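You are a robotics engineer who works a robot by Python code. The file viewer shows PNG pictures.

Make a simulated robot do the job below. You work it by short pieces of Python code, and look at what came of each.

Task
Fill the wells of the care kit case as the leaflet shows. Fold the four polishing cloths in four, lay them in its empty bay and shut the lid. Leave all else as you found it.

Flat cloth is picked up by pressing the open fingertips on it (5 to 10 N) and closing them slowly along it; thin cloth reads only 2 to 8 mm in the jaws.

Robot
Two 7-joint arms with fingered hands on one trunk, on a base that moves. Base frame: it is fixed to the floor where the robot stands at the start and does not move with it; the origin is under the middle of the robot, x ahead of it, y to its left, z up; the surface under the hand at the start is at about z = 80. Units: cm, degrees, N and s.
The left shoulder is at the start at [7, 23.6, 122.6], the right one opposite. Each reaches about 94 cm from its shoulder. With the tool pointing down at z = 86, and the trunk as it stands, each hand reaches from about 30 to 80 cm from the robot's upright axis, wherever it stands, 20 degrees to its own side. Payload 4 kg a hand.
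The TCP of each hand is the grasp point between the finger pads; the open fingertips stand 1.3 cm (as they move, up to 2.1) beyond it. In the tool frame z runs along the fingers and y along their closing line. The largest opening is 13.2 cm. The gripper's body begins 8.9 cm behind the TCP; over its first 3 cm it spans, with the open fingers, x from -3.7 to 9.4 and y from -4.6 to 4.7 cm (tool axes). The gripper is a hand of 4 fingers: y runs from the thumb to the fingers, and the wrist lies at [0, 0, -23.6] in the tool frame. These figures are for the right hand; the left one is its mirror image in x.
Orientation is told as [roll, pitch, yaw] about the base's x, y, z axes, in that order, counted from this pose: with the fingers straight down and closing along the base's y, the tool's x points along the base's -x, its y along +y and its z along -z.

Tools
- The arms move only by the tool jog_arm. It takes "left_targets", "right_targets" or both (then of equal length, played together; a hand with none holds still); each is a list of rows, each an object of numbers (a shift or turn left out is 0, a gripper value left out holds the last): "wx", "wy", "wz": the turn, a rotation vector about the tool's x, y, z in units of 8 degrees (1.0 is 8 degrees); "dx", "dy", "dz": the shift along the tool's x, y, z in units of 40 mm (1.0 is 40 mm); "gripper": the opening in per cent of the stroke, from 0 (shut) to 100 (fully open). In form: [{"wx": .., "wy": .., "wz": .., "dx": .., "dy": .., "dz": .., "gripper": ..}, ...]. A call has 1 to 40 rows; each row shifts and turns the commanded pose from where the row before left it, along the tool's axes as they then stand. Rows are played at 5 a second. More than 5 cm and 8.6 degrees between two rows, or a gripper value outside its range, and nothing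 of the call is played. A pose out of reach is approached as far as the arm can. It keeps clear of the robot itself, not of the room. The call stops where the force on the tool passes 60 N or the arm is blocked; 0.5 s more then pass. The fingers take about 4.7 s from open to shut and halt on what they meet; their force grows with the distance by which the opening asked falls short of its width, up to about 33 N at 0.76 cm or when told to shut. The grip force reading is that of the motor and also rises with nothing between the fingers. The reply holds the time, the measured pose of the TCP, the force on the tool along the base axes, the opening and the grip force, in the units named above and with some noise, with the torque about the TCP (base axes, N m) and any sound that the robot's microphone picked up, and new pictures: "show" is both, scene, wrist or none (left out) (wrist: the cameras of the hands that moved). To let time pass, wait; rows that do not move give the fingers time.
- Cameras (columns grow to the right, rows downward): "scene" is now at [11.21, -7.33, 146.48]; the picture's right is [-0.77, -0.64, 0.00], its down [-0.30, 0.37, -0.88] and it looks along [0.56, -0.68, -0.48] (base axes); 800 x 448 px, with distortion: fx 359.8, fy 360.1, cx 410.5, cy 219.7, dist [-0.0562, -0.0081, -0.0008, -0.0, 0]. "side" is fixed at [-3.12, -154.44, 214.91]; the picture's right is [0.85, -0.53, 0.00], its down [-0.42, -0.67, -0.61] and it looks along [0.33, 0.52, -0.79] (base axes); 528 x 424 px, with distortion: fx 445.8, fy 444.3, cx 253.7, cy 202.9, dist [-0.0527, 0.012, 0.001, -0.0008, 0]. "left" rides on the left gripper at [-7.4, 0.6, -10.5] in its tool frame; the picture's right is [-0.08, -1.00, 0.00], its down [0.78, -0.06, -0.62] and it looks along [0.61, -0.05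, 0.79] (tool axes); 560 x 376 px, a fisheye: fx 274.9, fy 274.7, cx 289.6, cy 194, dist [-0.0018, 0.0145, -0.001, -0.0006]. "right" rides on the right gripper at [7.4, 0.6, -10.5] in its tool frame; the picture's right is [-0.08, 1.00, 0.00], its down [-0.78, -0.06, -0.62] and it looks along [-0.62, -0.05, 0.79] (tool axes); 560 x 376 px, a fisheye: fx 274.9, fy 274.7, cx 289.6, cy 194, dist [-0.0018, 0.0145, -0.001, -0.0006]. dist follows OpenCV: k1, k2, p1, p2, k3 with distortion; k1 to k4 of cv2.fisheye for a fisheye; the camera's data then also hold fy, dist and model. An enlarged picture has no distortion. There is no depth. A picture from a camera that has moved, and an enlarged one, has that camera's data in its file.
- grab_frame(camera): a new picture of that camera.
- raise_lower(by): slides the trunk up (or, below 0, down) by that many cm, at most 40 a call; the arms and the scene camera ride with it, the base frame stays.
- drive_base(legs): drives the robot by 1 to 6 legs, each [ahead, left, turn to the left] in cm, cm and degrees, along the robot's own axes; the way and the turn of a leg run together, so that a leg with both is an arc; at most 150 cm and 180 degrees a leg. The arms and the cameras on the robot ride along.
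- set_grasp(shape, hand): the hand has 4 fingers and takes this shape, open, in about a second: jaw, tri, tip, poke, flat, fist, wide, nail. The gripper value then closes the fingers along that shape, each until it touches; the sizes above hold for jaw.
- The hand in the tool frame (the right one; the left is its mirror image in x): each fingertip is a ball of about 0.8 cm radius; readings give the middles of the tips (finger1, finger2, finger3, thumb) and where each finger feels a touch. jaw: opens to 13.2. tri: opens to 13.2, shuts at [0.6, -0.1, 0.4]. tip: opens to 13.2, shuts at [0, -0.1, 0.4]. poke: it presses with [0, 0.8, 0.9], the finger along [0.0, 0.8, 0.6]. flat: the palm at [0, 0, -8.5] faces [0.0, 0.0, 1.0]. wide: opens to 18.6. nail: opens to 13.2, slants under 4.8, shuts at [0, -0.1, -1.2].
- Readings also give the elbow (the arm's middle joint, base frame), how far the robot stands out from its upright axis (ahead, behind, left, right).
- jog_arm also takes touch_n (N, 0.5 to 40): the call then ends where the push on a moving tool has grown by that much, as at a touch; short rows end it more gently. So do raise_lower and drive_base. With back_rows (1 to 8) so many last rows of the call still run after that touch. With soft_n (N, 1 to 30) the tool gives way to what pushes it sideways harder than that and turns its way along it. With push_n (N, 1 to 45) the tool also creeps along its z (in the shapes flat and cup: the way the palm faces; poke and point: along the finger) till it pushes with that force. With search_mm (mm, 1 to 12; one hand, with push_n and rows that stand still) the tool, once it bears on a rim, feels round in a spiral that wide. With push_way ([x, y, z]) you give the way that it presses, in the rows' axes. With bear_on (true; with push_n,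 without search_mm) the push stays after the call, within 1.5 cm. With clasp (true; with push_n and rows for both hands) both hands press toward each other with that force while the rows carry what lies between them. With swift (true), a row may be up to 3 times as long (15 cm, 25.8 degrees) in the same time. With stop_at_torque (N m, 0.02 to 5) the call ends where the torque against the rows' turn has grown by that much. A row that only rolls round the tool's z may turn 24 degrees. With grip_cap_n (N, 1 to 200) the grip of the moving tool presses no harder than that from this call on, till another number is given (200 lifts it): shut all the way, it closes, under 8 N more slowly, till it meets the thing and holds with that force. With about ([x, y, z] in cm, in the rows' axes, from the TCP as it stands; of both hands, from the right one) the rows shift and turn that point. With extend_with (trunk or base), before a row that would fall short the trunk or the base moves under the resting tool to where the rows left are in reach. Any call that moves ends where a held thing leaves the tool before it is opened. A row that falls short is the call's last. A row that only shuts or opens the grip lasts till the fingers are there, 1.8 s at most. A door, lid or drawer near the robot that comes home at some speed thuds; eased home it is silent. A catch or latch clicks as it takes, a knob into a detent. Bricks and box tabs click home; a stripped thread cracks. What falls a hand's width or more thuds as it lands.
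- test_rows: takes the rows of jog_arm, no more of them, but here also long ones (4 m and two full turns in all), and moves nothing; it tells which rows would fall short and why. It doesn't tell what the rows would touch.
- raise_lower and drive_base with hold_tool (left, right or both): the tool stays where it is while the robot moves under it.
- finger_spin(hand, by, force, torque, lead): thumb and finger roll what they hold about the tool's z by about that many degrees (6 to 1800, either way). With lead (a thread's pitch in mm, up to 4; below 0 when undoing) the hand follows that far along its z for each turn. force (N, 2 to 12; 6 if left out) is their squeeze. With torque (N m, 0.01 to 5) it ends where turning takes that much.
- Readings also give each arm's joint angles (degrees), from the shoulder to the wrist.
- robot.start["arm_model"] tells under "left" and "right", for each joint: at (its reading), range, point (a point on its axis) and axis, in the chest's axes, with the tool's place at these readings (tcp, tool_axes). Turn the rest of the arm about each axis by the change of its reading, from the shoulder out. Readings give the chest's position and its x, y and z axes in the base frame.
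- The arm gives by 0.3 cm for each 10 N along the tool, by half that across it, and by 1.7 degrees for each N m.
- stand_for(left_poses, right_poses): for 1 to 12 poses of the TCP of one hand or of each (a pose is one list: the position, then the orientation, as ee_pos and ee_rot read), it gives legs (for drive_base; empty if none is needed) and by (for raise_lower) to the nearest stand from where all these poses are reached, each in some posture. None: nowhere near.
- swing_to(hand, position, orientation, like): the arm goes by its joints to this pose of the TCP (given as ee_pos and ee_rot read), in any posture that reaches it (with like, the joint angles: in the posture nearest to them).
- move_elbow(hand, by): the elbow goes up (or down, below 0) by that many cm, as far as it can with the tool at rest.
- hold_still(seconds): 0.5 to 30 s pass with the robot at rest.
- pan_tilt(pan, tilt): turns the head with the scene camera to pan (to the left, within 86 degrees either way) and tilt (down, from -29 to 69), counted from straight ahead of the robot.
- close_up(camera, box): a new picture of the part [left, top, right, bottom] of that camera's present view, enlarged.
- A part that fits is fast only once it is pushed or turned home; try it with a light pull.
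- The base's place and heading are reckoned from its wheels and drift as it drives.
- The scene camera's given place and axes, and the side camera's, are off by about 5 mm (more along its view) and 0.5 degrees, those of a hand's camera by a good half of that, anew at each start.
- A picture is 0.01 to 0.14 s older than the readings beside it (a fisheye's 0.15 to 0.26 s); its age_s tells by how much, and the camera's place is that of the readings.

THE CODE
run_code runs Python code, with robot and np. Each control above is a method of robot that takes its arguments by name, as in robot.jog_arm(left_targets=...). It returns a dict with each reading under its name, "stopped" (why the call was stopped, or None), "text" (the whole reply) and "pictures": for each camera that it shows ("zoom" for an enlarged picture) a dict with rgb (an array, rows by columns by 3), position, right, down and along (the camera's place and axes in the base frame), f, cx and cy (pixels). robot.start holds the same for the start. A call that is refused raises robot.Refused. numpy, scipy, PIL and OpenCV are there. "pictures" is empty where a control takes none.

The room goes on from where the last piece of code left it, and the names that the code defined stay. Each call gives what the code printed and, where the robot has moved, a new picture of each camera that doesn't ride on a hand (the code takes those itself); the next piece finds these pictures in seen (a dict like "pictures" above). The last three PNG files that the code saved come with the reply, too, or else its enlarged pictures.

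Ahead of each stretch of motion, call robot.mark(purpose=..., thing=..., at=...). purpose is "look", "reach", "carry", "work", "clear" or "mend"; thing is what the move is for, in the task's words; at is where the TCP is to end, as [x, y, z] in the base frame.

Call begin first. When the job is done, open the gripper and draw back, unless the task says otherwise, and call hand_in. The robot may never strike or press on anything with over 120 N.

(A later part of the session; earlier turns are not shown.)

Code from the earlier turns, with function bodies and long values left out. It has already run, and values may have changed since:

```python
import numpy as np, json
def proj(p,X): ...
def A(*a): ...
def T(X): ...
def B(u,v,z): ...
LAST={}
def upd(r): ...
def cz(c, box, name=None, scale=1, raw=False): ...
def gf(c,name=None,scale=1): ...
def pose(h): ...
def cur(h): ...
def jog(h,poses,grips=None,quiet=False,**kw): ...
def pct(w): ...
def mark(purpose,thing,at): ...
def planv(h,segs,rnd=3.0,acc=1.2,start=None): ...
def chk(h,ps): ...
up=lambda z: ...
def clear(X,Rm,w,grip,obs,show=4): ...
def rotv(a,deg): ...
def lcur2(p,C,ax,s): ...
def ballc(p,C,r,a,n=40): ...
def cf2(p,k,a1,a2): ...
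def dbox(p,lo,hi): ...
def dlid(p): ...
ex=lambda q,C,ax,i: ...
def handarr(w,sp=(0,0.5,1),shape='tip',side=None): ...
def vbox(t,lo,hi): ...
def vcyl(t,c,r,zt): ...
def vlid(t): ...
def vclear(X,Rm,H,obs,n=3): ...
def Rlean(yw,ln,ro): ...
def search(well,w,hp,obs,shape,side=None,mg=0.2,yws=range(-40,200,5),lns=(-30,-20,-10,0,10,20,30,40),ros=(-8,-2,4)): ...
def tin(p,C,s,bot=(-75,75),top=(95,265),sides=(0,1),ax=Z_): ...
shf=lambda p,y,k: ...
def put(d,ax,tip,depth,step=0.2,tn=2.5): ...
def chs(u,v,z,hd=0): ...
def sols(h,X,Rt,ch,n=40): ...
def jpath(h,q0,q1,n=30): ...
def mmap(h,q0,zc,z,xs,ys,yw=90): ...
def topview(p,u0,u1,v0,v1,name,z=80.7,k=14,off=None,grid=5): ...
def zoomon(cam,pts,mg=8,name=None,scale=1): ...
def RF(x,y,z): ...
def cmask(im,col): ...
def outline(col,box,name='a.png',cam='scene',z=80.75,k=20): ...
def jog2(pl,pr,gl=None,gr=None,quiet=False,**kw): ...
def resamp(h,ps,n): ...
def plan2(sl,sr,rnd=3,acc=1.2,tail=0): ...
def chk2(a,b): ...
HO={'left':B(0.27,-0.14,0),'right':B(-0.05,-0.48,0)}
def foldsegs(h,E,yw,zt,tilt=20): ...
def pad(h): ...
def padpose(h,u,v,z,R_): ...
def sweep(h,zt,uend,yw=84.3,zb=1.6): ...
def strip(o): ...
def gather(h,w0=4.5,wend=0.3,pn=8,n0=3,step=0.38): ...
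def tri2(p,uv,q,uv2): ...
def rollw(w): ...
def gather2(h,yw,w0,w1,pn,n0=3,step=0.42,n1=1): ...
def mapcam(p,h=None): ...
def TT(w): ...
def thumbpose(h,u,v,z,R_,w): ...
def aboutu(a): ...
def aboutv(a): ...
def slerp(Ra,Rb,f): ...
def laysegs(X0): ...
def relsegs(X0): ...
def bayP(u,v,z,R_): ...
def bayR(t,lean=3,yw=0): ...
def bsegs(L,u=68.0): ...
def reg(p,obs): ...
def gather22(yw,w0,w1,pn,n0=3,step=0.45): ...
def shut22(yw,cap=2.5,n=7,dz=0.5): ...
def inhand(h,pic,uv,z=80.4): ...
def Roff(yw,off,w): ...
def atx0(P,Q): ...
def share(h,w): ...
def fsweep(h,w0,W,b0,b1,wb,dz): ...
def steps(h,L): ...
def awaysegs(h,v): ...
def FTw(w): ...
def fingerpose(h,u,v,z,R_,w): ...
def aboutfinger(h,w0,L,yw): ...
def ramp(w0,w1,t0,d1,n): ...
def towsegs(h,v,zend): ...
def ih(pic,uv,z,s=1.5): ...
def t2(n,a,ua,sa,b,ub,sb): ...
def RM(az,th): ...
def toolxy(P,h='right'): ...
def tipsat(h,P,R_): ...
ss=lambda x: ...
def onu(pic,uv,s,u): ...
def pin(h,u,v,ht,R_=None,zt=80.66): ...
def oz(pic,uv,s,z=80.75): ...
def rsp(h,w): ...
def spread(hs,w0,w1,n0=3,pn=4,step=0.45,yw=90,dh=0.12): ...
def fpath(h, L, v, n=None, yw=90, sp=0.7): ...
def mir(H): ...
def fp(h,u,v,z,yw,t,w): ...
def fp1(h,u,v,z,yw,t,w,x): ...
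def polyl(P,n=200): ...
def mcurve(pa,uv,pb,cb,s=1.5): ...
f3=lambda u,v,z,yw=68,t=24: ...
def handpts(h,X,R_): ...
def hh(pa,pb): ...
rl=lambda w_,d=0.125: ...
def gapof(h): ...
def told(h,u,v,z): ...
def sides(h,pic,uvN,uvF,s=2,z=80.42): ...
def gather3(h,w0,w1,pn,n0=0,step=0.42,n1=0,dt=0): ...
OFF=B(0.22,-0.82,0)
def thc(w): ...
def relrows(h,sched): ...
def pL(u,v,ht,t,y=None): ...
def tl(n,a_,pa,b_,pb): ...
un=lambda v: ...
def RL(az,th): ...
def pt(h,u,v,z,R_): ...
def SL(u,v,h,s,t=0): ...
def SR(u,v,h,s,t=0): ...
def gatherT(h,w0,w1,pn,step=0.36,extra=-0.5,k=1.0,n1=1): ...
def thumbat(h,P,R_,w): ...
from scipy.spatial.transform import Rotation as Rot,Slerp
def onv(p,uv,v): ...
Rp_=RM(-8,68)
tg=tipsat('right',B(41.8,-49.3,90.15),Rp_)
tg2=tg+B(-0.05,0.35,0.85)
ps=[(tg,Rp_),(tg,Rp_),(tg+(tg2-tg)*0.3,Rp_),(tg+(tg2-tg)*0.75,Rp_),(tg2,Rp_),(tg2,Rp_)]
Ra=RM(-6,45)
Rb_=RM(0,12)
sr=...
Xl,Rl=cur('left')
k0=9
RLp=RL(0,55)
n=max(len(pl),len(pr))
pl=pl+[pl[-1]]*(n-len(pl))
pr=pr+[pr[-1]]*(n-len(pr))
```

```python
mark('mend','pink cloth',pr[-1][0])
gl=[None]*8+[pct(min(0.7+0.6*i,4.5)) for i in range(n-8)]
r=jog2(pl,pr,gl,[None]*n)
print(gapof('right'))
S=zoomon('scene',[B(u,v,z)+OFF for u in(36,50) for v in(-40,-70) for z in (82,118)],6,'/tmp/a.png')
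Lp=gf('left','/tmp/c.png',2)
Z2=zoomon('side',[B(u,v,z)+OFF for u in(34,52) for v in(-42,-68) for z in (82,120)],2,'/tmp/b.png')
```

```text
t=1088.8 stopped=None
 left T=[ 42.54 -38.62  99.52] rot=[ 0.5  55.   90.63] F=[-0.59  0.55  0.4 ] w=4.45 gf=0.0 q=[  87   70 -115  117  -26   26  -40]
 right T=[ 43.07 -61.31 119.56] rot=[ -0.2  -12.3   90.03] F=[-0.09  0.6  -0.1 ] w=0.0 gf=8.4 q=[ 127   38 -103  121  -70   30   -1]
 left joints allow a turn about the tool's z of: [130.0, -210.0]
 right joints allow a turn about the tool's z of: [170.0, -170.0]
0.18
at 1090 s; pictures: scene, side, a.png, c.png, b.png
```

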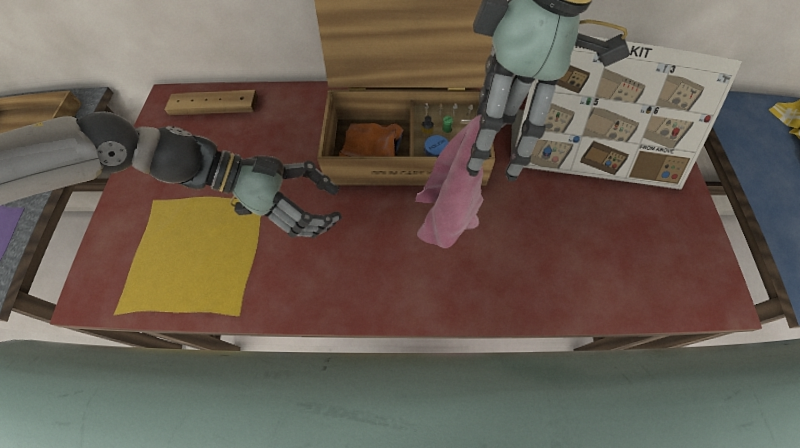

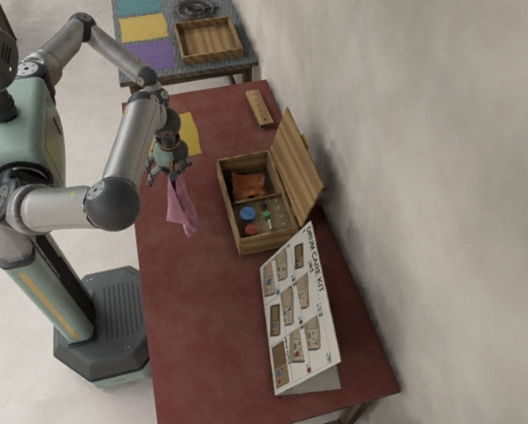

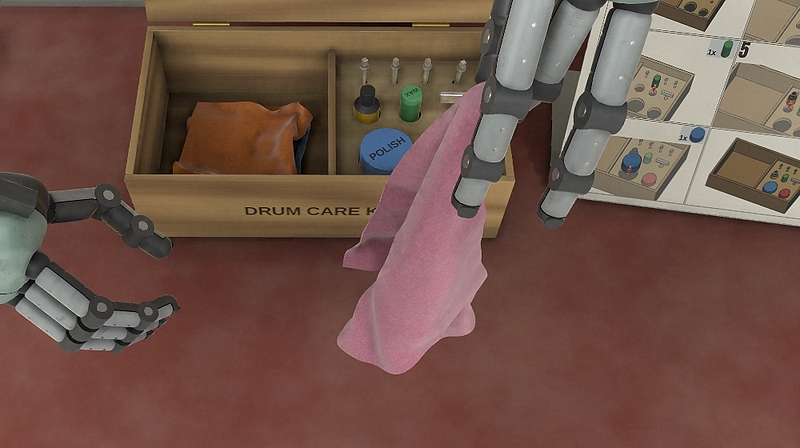

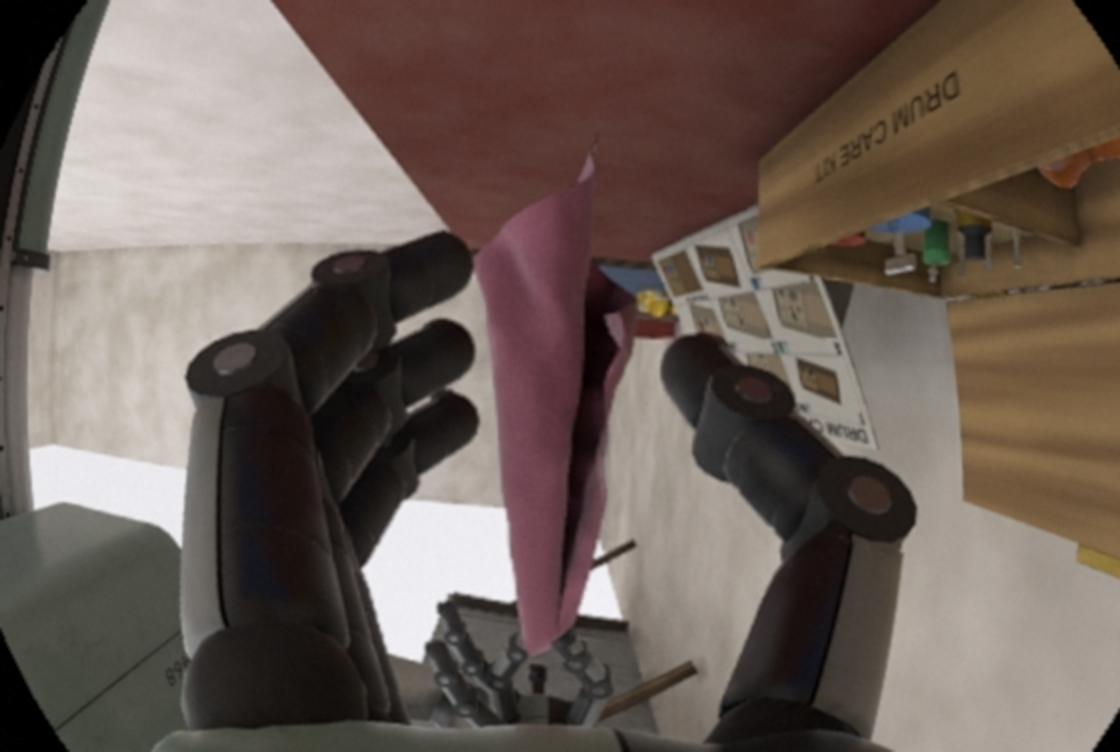

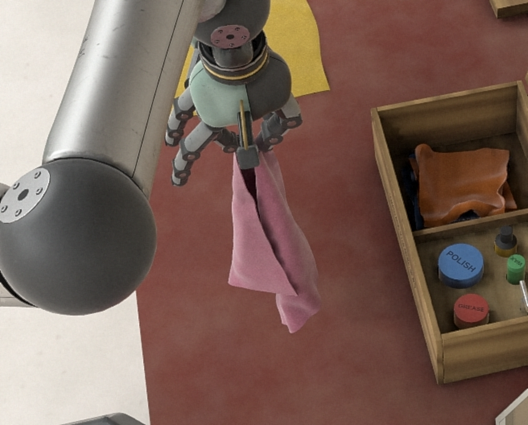

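```python
Lp=cz('left',[225,60,335,230],'/tmp/c.png')
S=zoomon('scene',[B(u,v,z)+OFF for u in(38,50) for v in(-50,-62) for z in (90,100)],3,'/tmp/a.png')
Rr=gf('right','/tmp/b.png',2)
```

```text
at 1093 s; pictures: c.png, a.png, b.png
```

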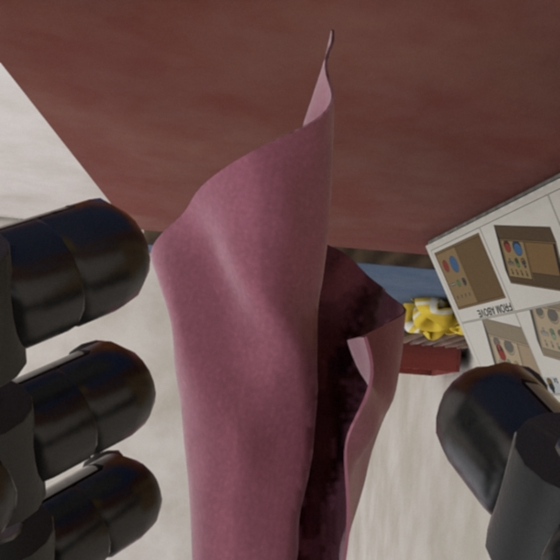

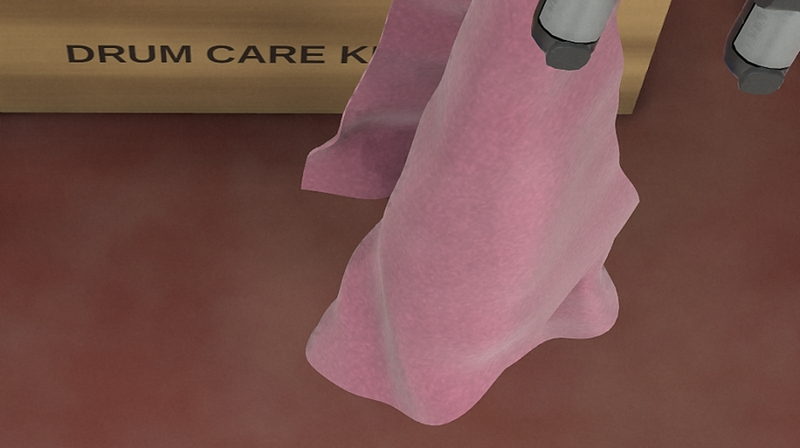

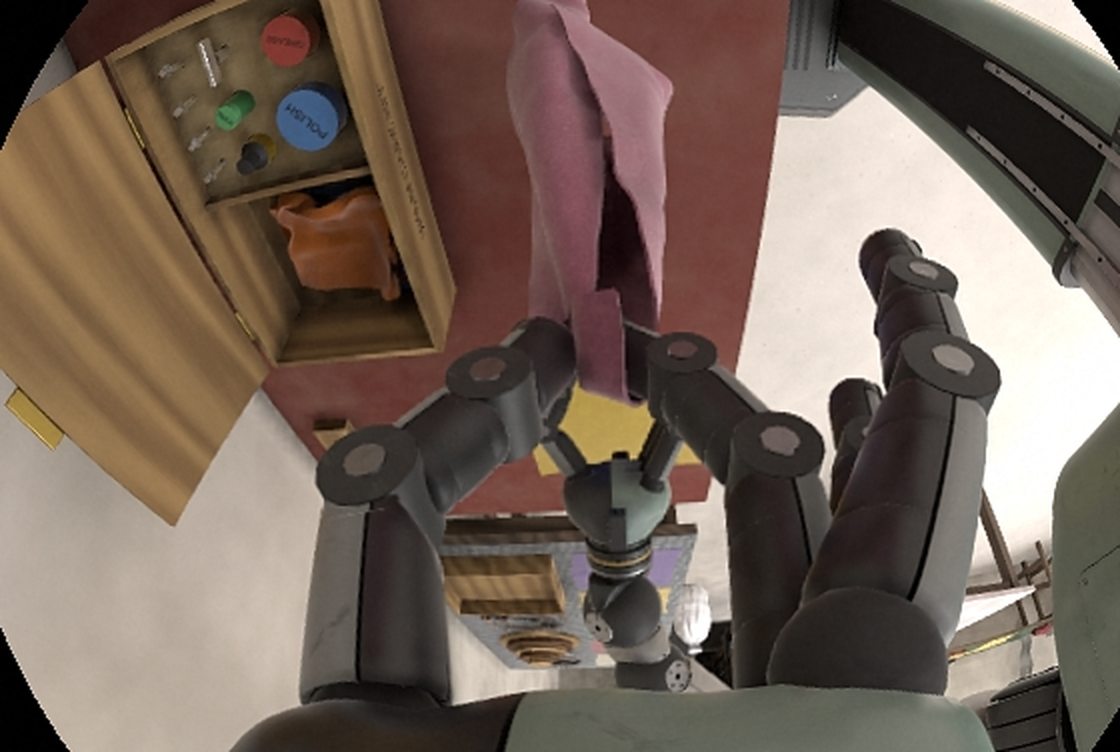

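```python
Sm=mapcam(S);Lm=mapcam(Lp,'left');Xt,Rm=pose('left');Xt=Xt-OFF-HO['left']+up(.35)
c1=tl('corner',Sm,(302,188),Lm,(349,339))
c2=tl('up edge',Sm,(309,153),Lm,(367,385))
c2=tl('up edge2',Sm,(338,137),Lm,(367,385))
c3=tl('low edge',Sm,(385,197),Lm,(403,316))
c4=tl('low edge',Sm,(360,197),Lm,(365,337))
print('right pinch',T(pose('right')[0]-OFF-HO['right']+up(.35)))
```

```text
corner [ 44.35 -52.94  97.34] 0.1
  tool [ 6.71 -2.25 13.97]
up edge [ 44.94 -53.17  98.76] 0.1
  tool [ 8.   -2.83 13.35]
up edge2 [ 45.46 -54.2   98.98] 0.38
  tool [ 8.78 -3.34 14.06]
low edge [ 45.2  -56.08  95.27] 1.54
  tool [ 6.82 -3.1  17.73]
low edge [ 44.39 -55.06  96.64] 0.75
  tool [ 7.35 -2.28 16.11]
right pinch [ 42.9  -60.01 119.91]
at 1093 s; pictures: none, as the robot has not moved
```

```python
RLq=RL(3,68);tl_=tipsat('left',B(44.8,-54.4,98.3),RLq)
mark('mend','pink cloth corner',tl_)
upd(robot.set_grasp(shape='tip',hand='left'))
ps=planv('left',[(tl_-RLq[:,2]*6.5,RLq,0.85),(tl_,RLq,0.9)],rnd=2.5,acc=0.5)
n=len(ps);W=np.maximum(13.2-0.62*np.arange(1,n+1),2.2);print(n,chk('left',ps),[(round(np.linalg.norm(p[0]-tl_),1),round(w,1)) for p,w in zip(ps,W)],min(hh(a,cur('right'))[0] for a in ps))
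```

```text
21 True [(np.float64(16.3), np.float64(12.6)), (np.float64(15.5), np.float64(12.0)), (np.float64(14.7), np.float64(11.3)), (np.float64(13.8), np.float64(10.7)), (np.float64(13.0), np.float64(10.1)), (np.float64(12.2), np.float64(9.5)), (np.float64(11.4), np.float64(8.9)), (np.float64(10.6), np.float64(8.2)), (np.float64(9.7), np.float64(7.6)), (np.float64(8.9), np.float64(7.0)), (np.float64(8.1), np.float64(6.4)), (np.float64(7.3), np.float64(5.8)), (np.float64(6.5), np.float64(5.1)), (np.float64(5.7), np.float64(4.5)), (np.float64(4.8), np.float64(3.9)), (np.float64(3.9), np.float64(3.3)), (np.float64(3.0), np.float64(2.7)), (np.float64(2.1), np.float64(2.2)), (np.float64(1.2), np.float64(2.2)), (np.float64(0.4), np.float64(2.2)), (np.float64(0.0), np.float64(2.2))] 17.22
at 1094 s; pictures: scene, side
```

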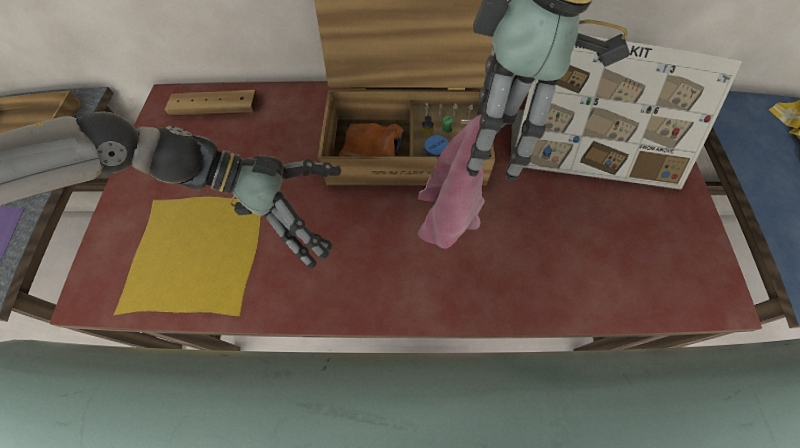

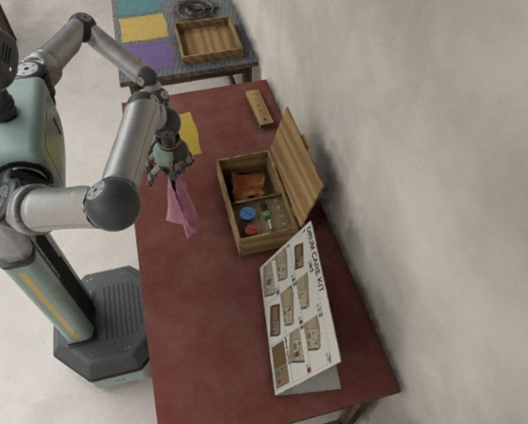

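```python
ps=planv('left',[(tl_-RLq[:,2]*3.5,RLq,0.85)],rnd=2.5,acc=0.5)
n=len(ps);W=np.maximum(13.2-0.65*np.arange(1,n+1),2.3)
r=jog('left',ps,[pct(w) for w in W],grip_cap_n=200)
Lp=cz('left',[215,60,365,260],'/tmp/c.png')
S=zoomon('scene',[B(u,v,z)+OFF for u in(40,48) for v in(-48,-60) for z in (94,101)],3,'/tmp/a.png')
```

```text
t=1098.0 stopped=None
 left T=[ 45.16 -51.74  99.16] rot=[ 0.5  68.   93.53] F=[-0.94  0.96  0.3 ] w=2.62 gf=5.1 q=[  74   54 -112  112   -5   20  -33]
 left joints allow a turn about the tool's z of: [150.0, -210.0]
at 1098 s; pictures: scene, side, c.png, a.png
```

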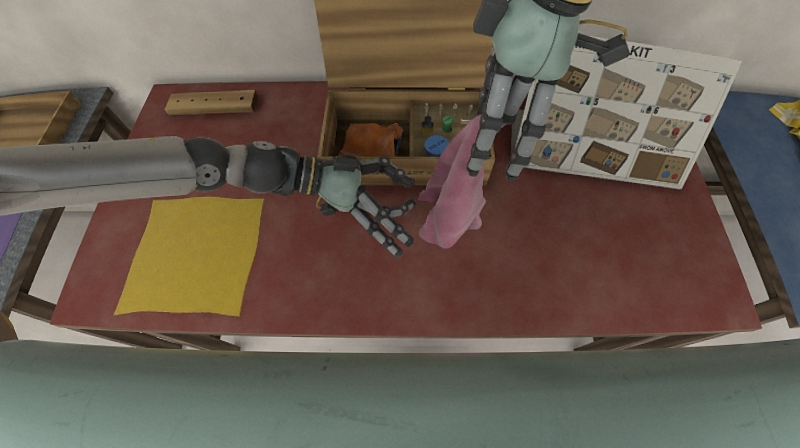

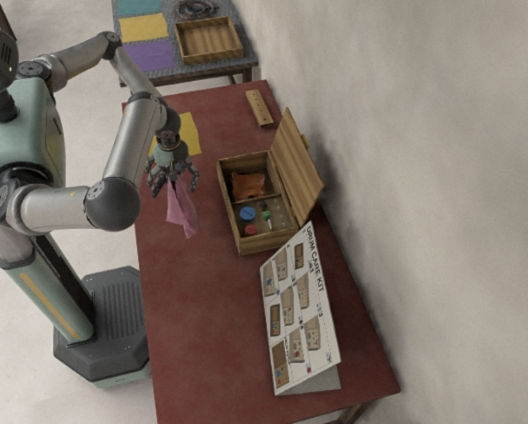

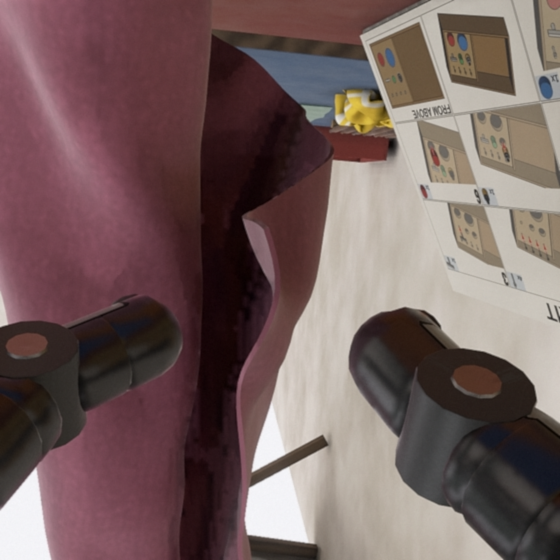

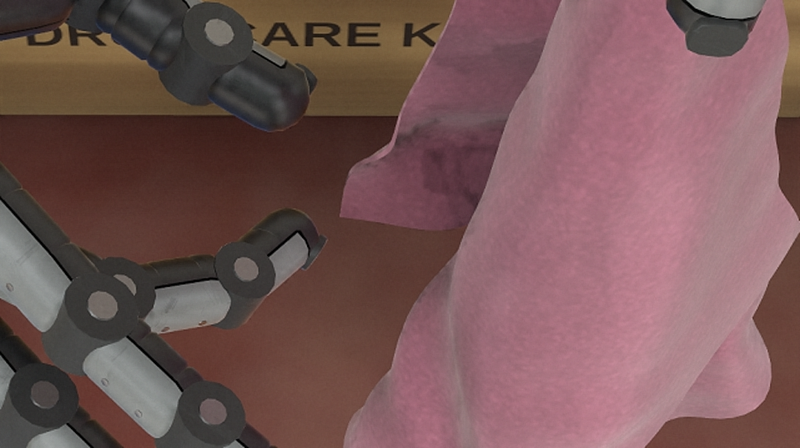

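```python
Sm=mapcam(S);Lm=mapcam(Lp,'left');Xt,Rm=pose('left');Xt=Xt-OFF-HO['left']+up(.35)
c1=tl('corner',Sm,(340,216),Lm,(243,216))
c2=tl('up edge',Sm,(351,166),Lm,(272,285))
c2=tl('up edge2',Sm,(393,143),Lm,(240,385))
c3=tl('low edge',Sm,(440,229),Lm,(290,188))
for i in(1,3):
    tp=Xt+Rm@A(*LAST['left_fingertips'][i]);print(T(tp),proj(Sm,tp),proj(Lm,tp))
print(proj(Lm,B(44.8,-54.4,98.3)),proj(Sm,B(44.8,-54.4,98.3)))
```

```text
corner [ 44.55 -52.72  97.16] 0.34
  tool [-1.46  0.22  2.67]
up edge [ 45.22 -52.99  98.53] 0.3
  tool [-0.07 -0.43  2.44]
up edge2 [ 44.42 -53.96 100.86] 0.06
  tool [2.43 0.43 2.43]
low edge [ 44.81 -55.4   96.04] 0.71
  tool [-1.49  0.09  5.58]
[ 42.82 -51.32  99.27] [287.18 232.24] [162.15 339.14]
[ 46.88 -50.93  99.37] [271.74  94.25] [376.6  360.51]
[260.21 272.37] [406.77 184.97]
at 1098 s; pictures: none, as the robot has not moved
```

```python
tl_=tipsat('left',B(44.9,-54.4,98.15),RLq)+A(0,0,0.15)
ps=planv('left',[(tl_,RLq,1.0)],acc=0.6)
g=[pct(2.3)]*len(ps)+[0,0];ps+=[ps[-1]]*2
r=jog('left',ps,g,grip_cap_n=8.5)
print(gapof('left'),gapof('right'),LAST['left_fingertips'])
Lp=cz('left',[215,60,365,260],'/tmp/c.png')
S=zoomon('scene',[B(u,v,z)+OFF for u in(40,48) for v in(-48,-60) for z in (94,101)],3,'/tmp/a.png')
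```

```text
t=1101.7 stopped=None
 left T=[ 45.42 -54.92  97.85] rot=[ 0.6  68.   93.63] F=[-0.53  0.36  0.7 ] w=0.0 gf=8.6 q=[  72   48 -111  109   -4   17  -32]
 left joints allow a turn about the tool's z of: [150.0, -220.0]
0.19 0.18 [[-2.27, 8.72, 0.0], [0.0, 0.74, 0.72], [2.27, 8.55, 0.1], [0.01, -1.04, 0.51]]
at 1102 s; pictures: scene, side, c.png, a.png
```

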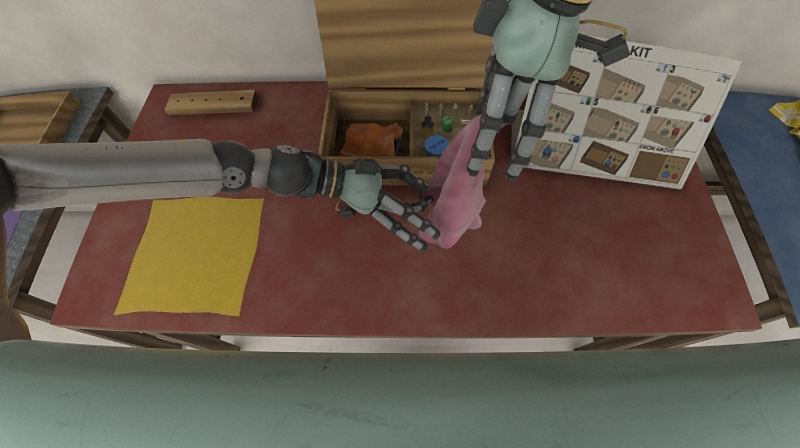

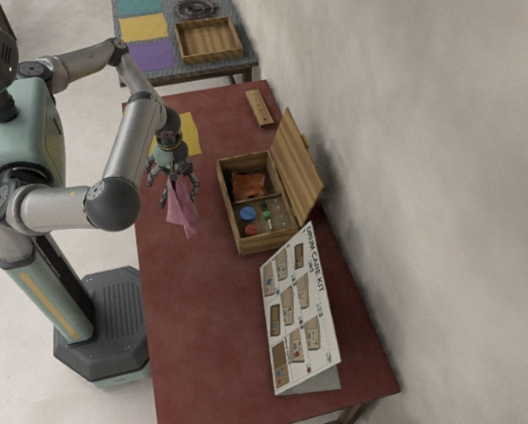

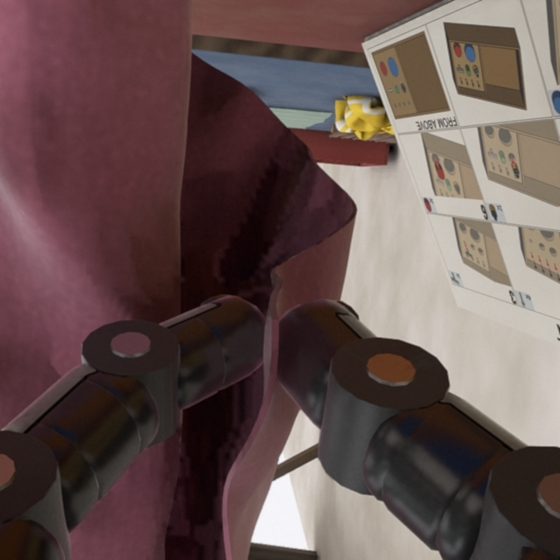

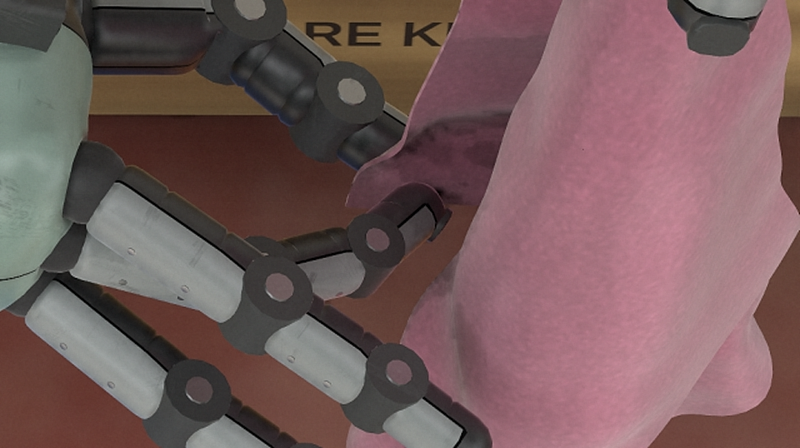

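```python
def pinpos(h):
    X,R_=cur(h);return X+R_@A(0,0,0.55)-OFF-HO[h]+up(.35)
PL,PR=pinpos('left'),pinpos('right');print(T(PL),T(PR),np.linalg.norm(PL-PR))
mid0=(PL+PR)/2;d0=un(PR-PL);mid1=B(38,-54.2,110.5);d1=B(0,-1,0)
n=24;pl=[];pr=[]
slL=Slerp([0,1],Rot.from_matrix([cur('left')[1],RL(0,5)]));slR=Slerp([0,1],Rot.from_matrix([cur('right')[1],RM(0,0)]))
om=np.arccos(d0@d1)
for i in range(1,n+1):
    s=i/n;s=s*s*(3-2*s);d=(np.sin((1-s)*om)*d0+np.sin(s*om)*d1)/np.sin(om);m=mid0+(mid1-mid0)*s+up(1.5*np.sin(np.pi*s));hl=11.25-0.35*np.sin(np.pi*s)
    a=slL(s).as_matrix();b=slR(s).as_matrix();pl.append(pt('left',*T(m-d*hl),a));pr.append(pt('right',*T(m+d*hl),b))
print(chk('left',pl),chk('right',pr),min(hh(a,b)[0] for a,b in zip(pl,pr)))
mark('mend','pink cloth',pl[-1][0])
r=jog2(pl,pr,[None]*n,[None]*n);print(gapof('left'),gapof('right'))
S=zoomon('scene',[B(u,v,z)+OFF for u in(33,44) for v in(-38,-70) for z in (82,111)],6,'/tmp/a.png')
Lp=gf('left','/tmp/c.png',2)
Rr=gf('right','/tmp/b.png',2)
```

```text
[ 44.9  -54.49  98.26] [ 43.   -59.98 119.4 ] 21.92295745435031
True True 15.14
t=1107.0 stopped=None
 left T=[ 38.62 -43.94 110.47] rot=[ 0.3   5.   90.33] F=[-0.71 -0.75  0.6 ] w=0.0 gf=8.7 q=[ 120   31 -107  130  -68   18   10]
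 right T=[ 38.09 -66.7  110.66] rot=[-0.5  -0.2  89.83] F=[-0.18  0.89 -0.2 ] w=0.0 gf=8.3 q=[ 125   36 -112  134  -70   19    6]
 left joints allow a turn about the tool's z of: [180.0, -160.0]
 right joints allow a turn about the tool's z of: [160.0, -180.0]
0.19 0.18
at 1108 s; pictures: scene, side, a.png, c.png, b.png
```

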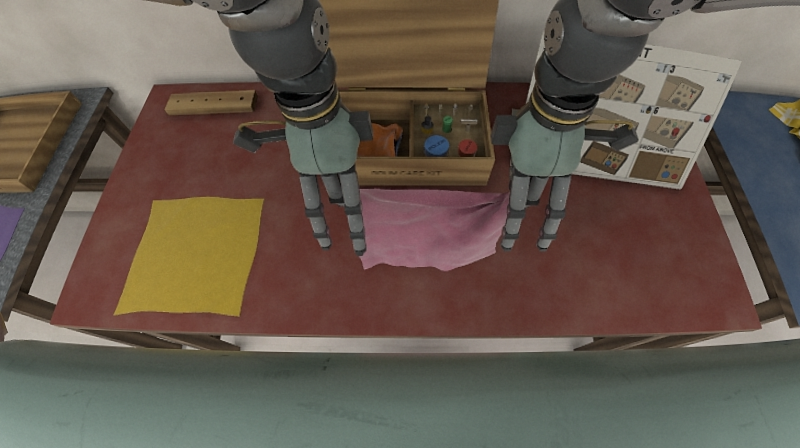

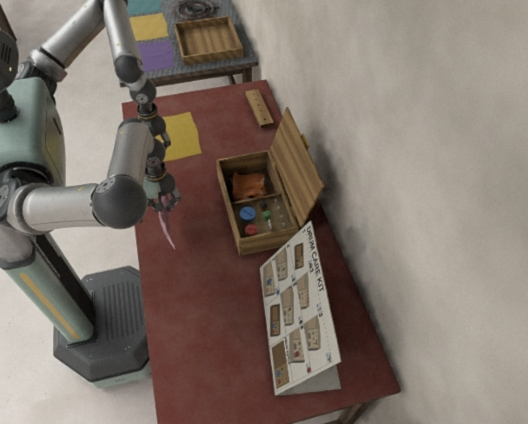

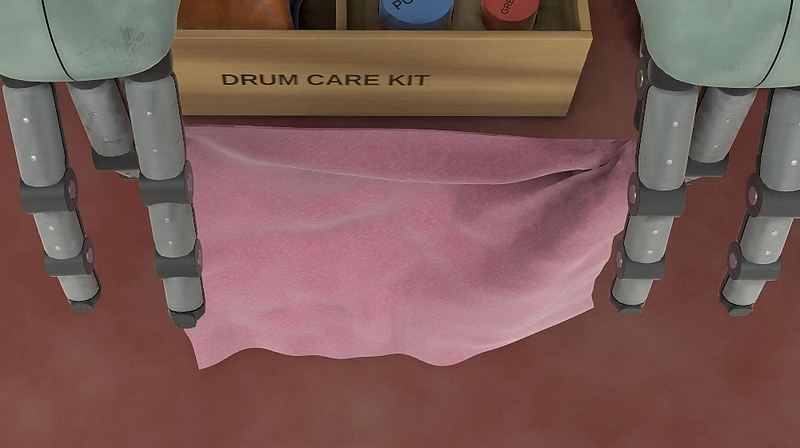

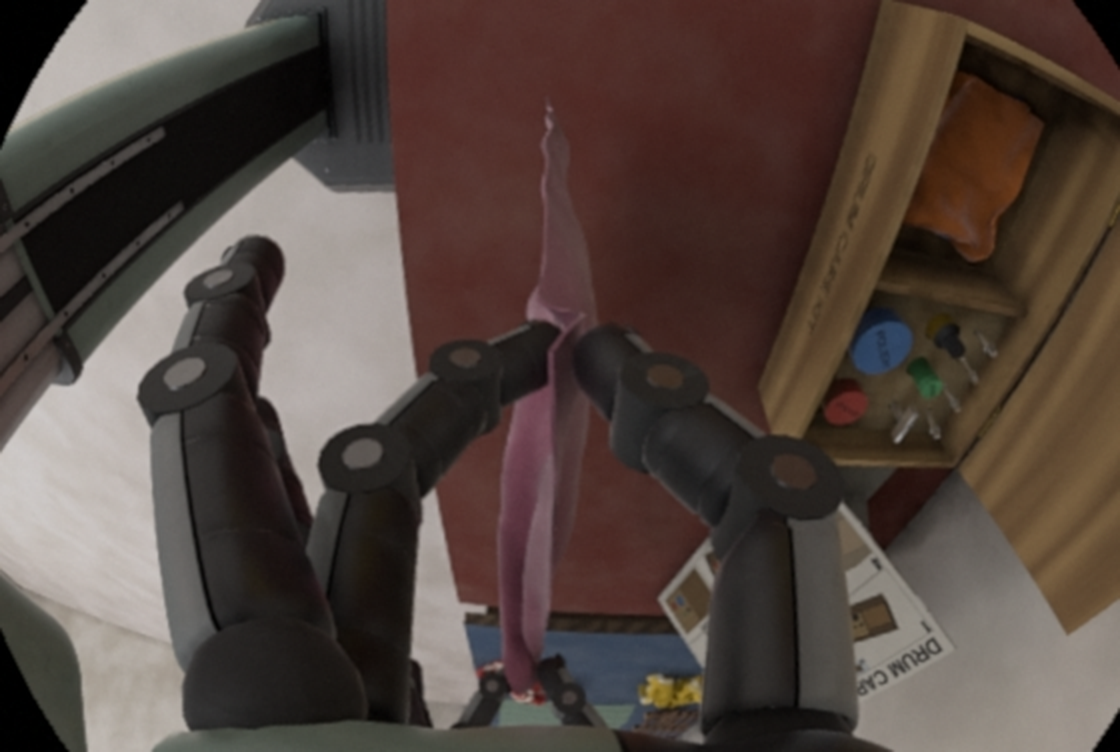

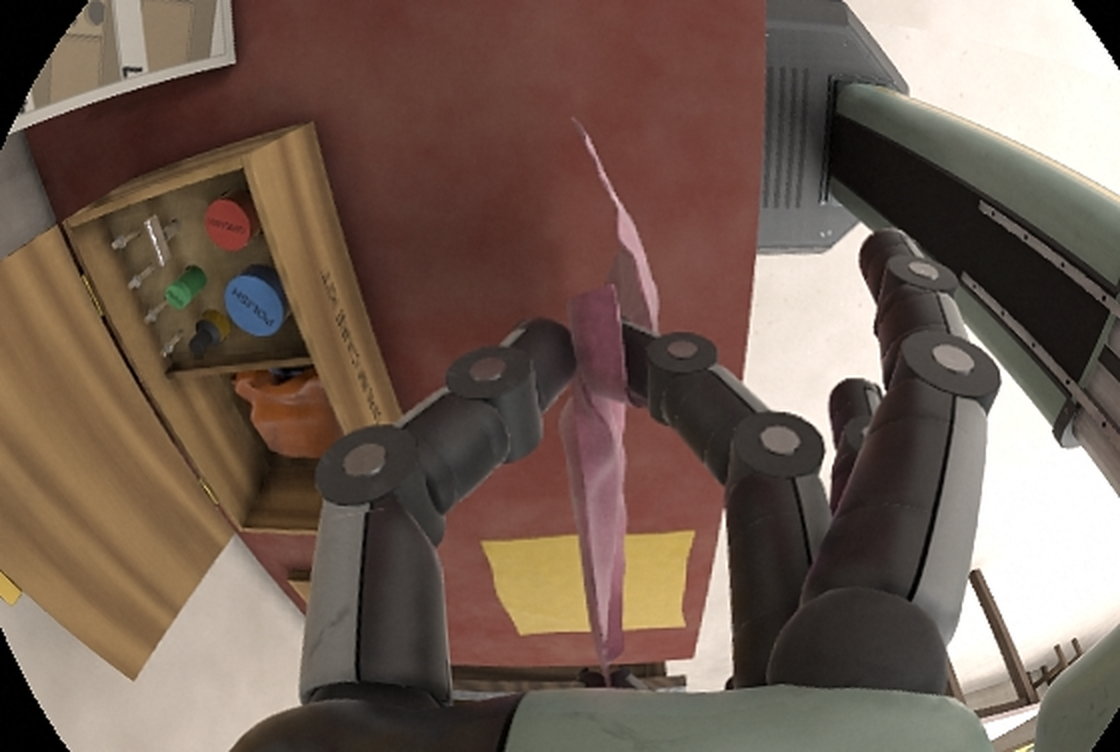

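```python
Sm=mapcam(S);Lm=mapcam(Lp,'left');Rp=mapcam(Rr,'right')
bl=t2('BL',Sm,(199,369),1,Lm,(548,99),2);br=t2('BR',Sm,(594,308),1,Rp,(573,118),2)
print(T(pinpos('left')),T(pinpos('right')),np.linalg.norm(bl-pinpos('left')),np.linalg.norm(br-pinpos('right')),np.linalg.norm(bl-br))
L2=cz('left',[220,130,340,370],'/tmp/c.png')
R2_=cz('right',[240,110,360,350],'/tmp/b.png')
S2=zoomon('scene',[B(u,v,z)+OFF for u in(36,40) for v in(-54,-68) for z in (102,112)],3,'/tmp/a.png')
```

```text
BL [ 35.82 -42.32  85.45] 0.43
BR [ 38.3  -67.38  89.54] 0.19
[ 38.   -42.95 110.5 ] [ 38.   -65.45 110.5 ] 25.15199749012514 21.05555973786473 25.512021289427754
at 1108 s; pictures: c.png, b.png, a.png
```

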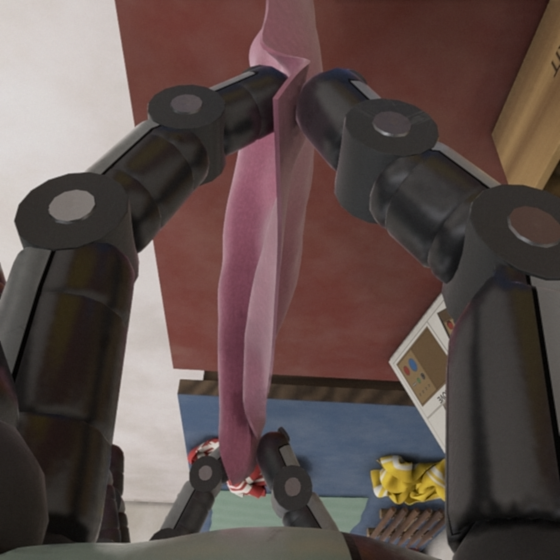

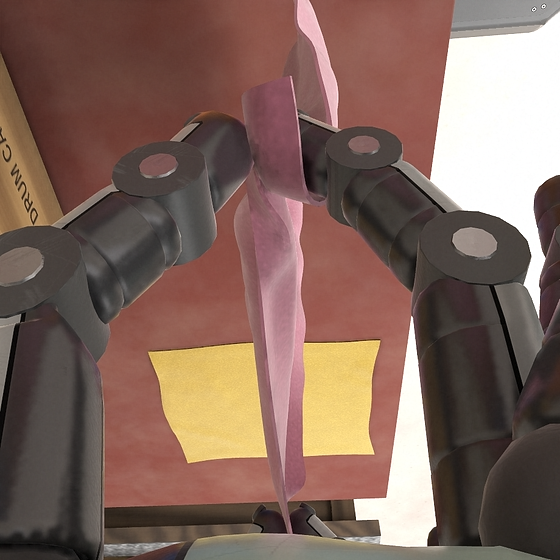

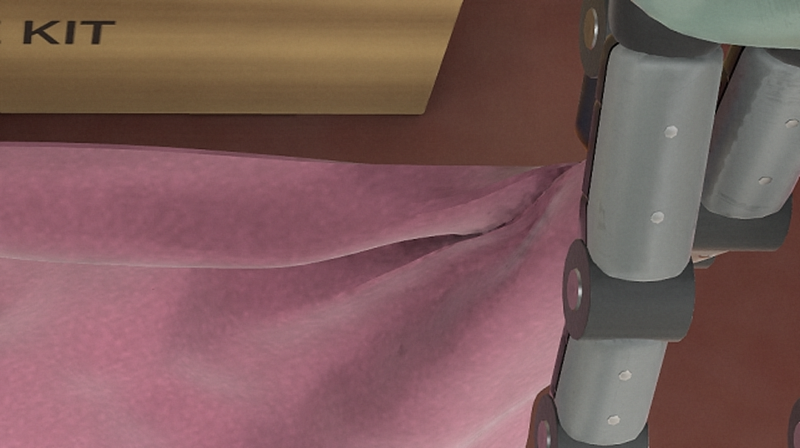

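```python
PL,PR=pinpos('left'),pinpos('right')
mid0=(PL+PR)/2;d0=un(PR-PL);PL1=B(42,-48,120);PR1=B(42,-55.5,99.2);mid1=(PL1+PR1)/2;d1=un(PR1-PL1);h1=np.linalg.norm(PR1-PL1)/2
n=20;pl=[];pr=[]
slL=Slerp([0,1],Rot.from_matrix([cur('left')[1],RL(0,8)]));slR=Slerp([0,1],Rot.from_matrix([cur('right')[1],RM(0,66)]))
om=np.arccos(d0@d1)
for i in range(1,n+1):
    s=i/n;s=s*s*(3-2*s);d=(np.sin((1-s)*om)*d0+np.sin(s*om)*d1)/np.sin(om);m=mid0+(mid1-mid0)*s;hl=11.2+(h1-11.2)*s-0.3*np.sin(np.pi*s)
    a=slL(s).as_matrix();b=slR(s).as_matrix();pl.append(pt('left',*T(m-d*hl),a));pr.append(pt('right',*T(m+d*hl),b))
Xe,Re=pr[-1]
ex=[0,0,0.2,0.9,2.0,3.2,4.2,4.7];pr+=[(Xe+B(0,-e,0.1*e),Re) for e in ex];pl+=[pl[-1]]*len(ex)
gr=[None]*n+[pct(w) for w in(0.7,1.3,1.9,2.5,3.0,3.0,3.0,3.0)]
print(chk('left',pl),chk('right',pr),min(hh(a,b)[0] for a,b in zip(pl,pr)))
mark('mend','pink cloth corner',pr[-1][0])
r=jog2(pl,pr,[None]*len(pl),gr);print(gapof('left'),gapof('right'))
```

```text
True True 15.13
t=1115.0 stopped=None
 left T=[ 42.56 -48.78 119.88] rot=[ 0.2   7.9  90.33] F=[-0.91  0.23  0.4 ] w=0.0 gf=8.4 q=[ 127   26 -101  116  -70   32    6]
 right T=[ 42.18 -61.93  99.5 ] rot=[ -0.7  -65.9   90.43] F=[ 0.81  1.1  -0.1 ] w=3.04 gf=0.1 q=[  83   65 -120  115   -9   30  -39]
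 left joints allow a turn about the tool's z of: [180.0, -170.0]
 right joints allow a turn about the tool's z of: [210.0, -140.0]
0.19 3.11
at 1115 s; pictures: scene, side
```

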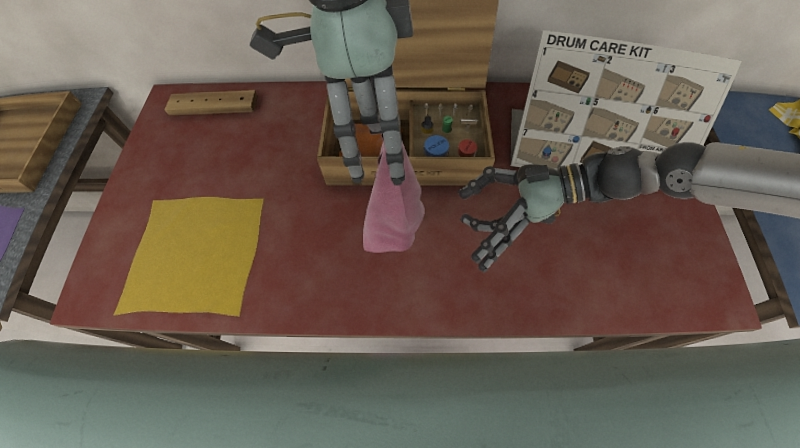

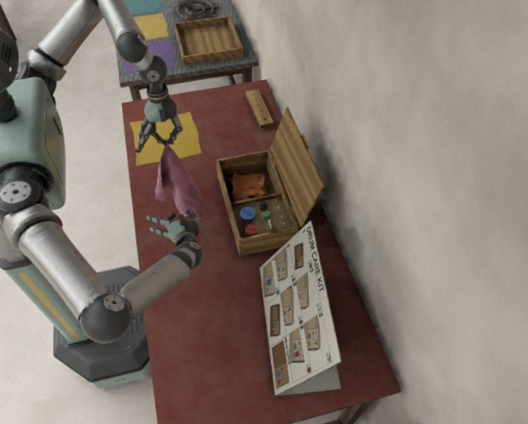

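```python
S=zoomon('scene',[B(u,v,z)+OFF for u in(36,48) for v in(-42,-60) for z in (86,108)],3,'/tmp/a.png')
Rr=cz('right',[200,40,380,330],'/tmp/b.png')
Z2=zoomon('side',[B(u,v,z)+OFF for u in(34,50) for v in(-44,-60) for z in (84,120)],2,'/tmp/c.png')
```

```text
at 1119 s; pictures: a.png, b.png, c.png
```

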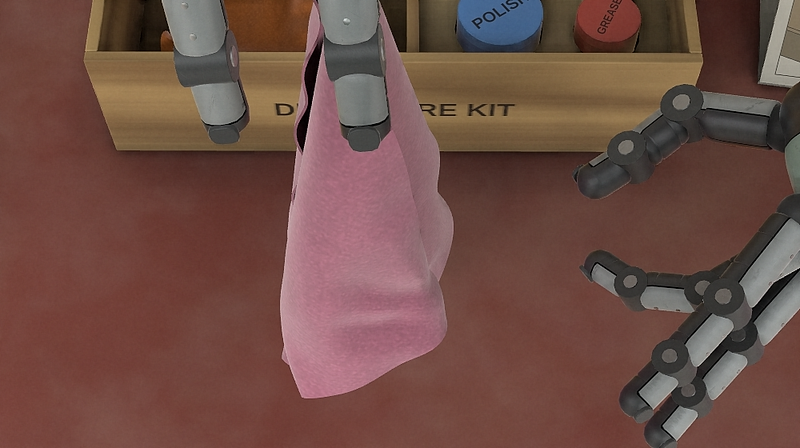

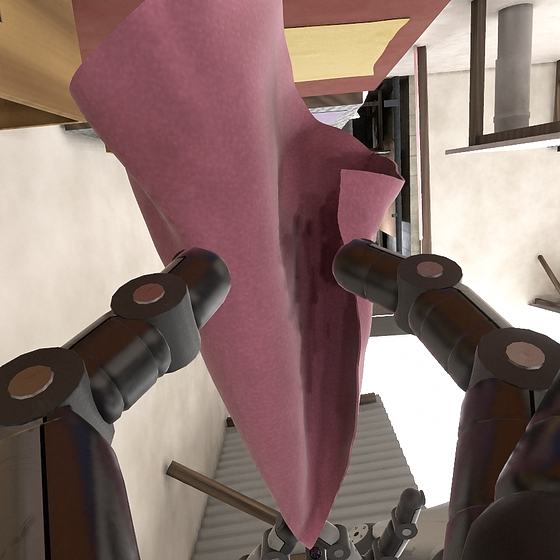

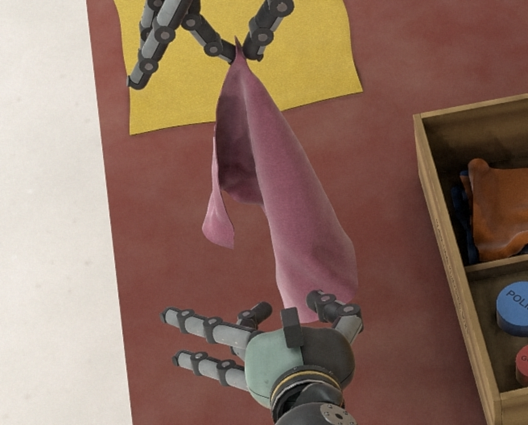

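```python
Rr=cz('right',[285,100,355,200],'/tmp/b.png')
Z2=zoomon('side',[B(u,v,z)+OFF for u in(36,44) for v in(-49,-56) for z in (94,104)],1,'/tmp/c.png')
S=zoomon('scene',[B(u,v,z)+OFF for u in(36,44) for v in(-46,-58) for z in (93,103)],3,'/tmp/a.png')
```

```text
at 1122 s; pictures: b.png, c.png, a.png
```

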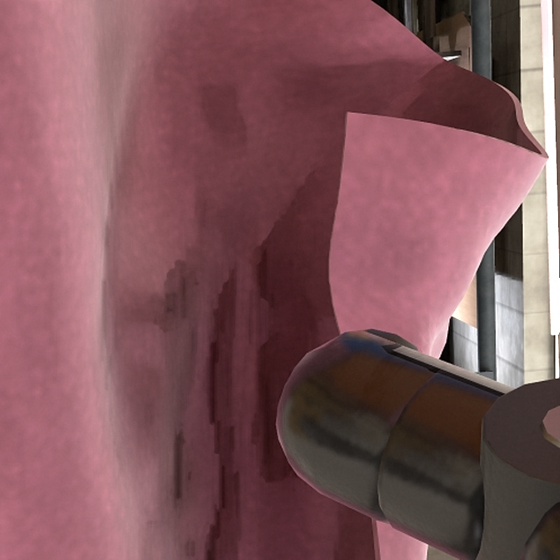

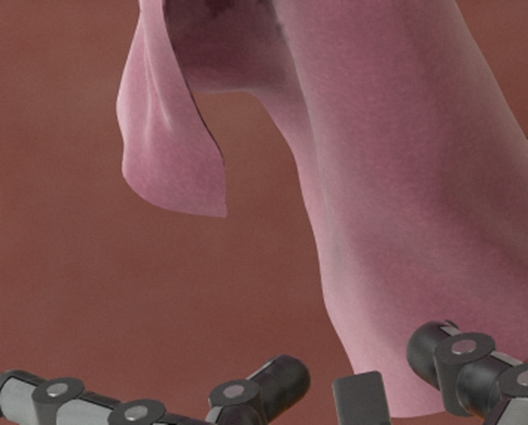

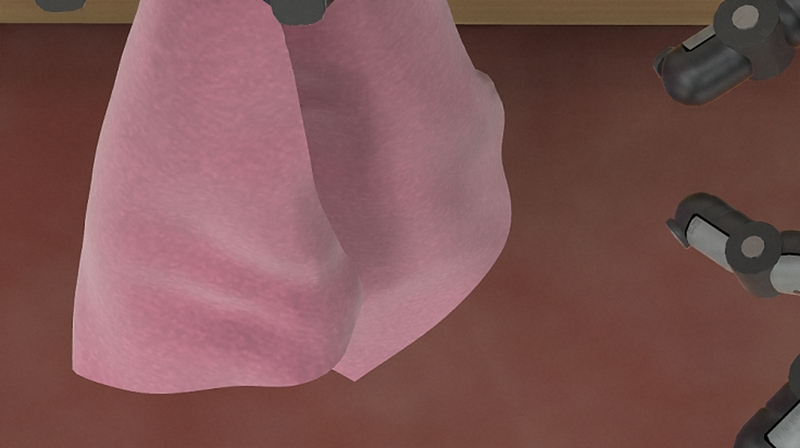

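```python
Rr=cz('right',[285,100,355,200],'/tmp/b.png')
Z2=zoomon('side',[B(u,v,z)+OFF for u in(36,44) for v in(-49,-56) for z in (94,104)],1,'/tmp/c.png')
S=zoomon('scene',[B(u,v,z)+OFF for u in(36,44) for v in(-46,-58) for z in (93,103)],3,'/tmp/a.png')
```

```text
at 1126 s; pictures: b.png, c.png, a.png
```

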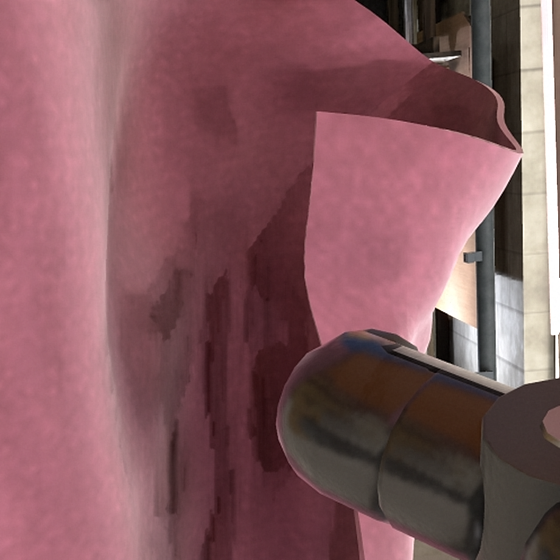

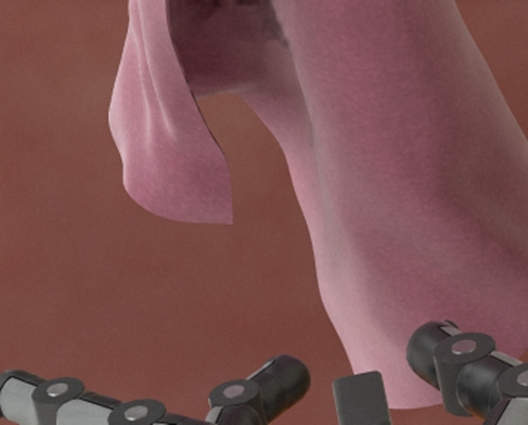

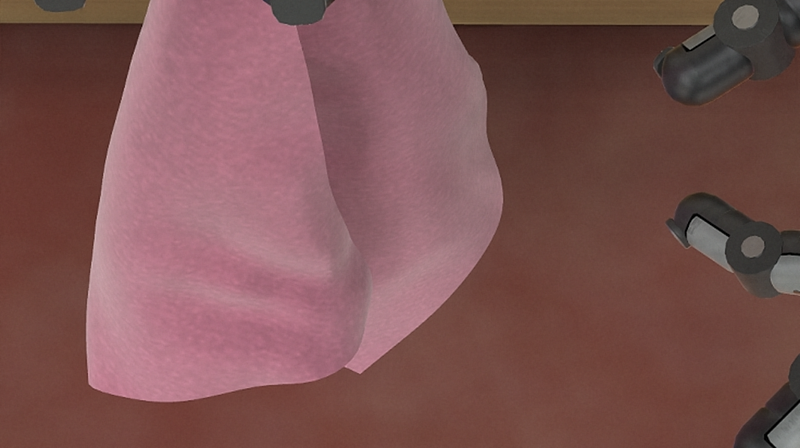

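```python
Sm=mapcam(S);Rp=mapcam(Rr,'right');Zm=mapcam(Z2);Xt,Rm=pose('right');Xt=Xt-OFF-HO['right']+up(.35)
a0=tl('corner',Zm,(233,224),Rp,(317,111))
a1=tl('up',Zm,(229,163),Rp,(305,265))
a2=tl('low mid',Zm,(165,218),Rp,(430,123))
a3=tl('low turn',Zm,(125,188),Rp,(522,153))
a4=tl('up2',Zm,(190,92),Rp,(352,530))
for P in(a0,a1,a2,a3,a4): print(proj(Sm,P))
```

```text
corner [ 38.79 -50.69  96.62] 0.07
  tool [-1.12  3.28 10.38]
up [ 39.09 -50.05  98.96] 0.01
  tool [-3.52  2.96 10.01]
low mid [ 36.66 -50.11  96.9 ] 0.39
  tool [-1.62  5.4  10.78]
low turn [ 35.58 -49.06  97.53] 0.18
  tool [-2.63  6.48 11.48]
up2 [ 38.45 -50.47 103.26] 0.11
  tool [-7.27  3.58  7.87]
[351.8  292.08]
[328.04 245.41]
[331.04 355.07]
[292.44 381.01]
[340.5  191.23]
at 1126 s; pictures: none, as the robot has not moved
```

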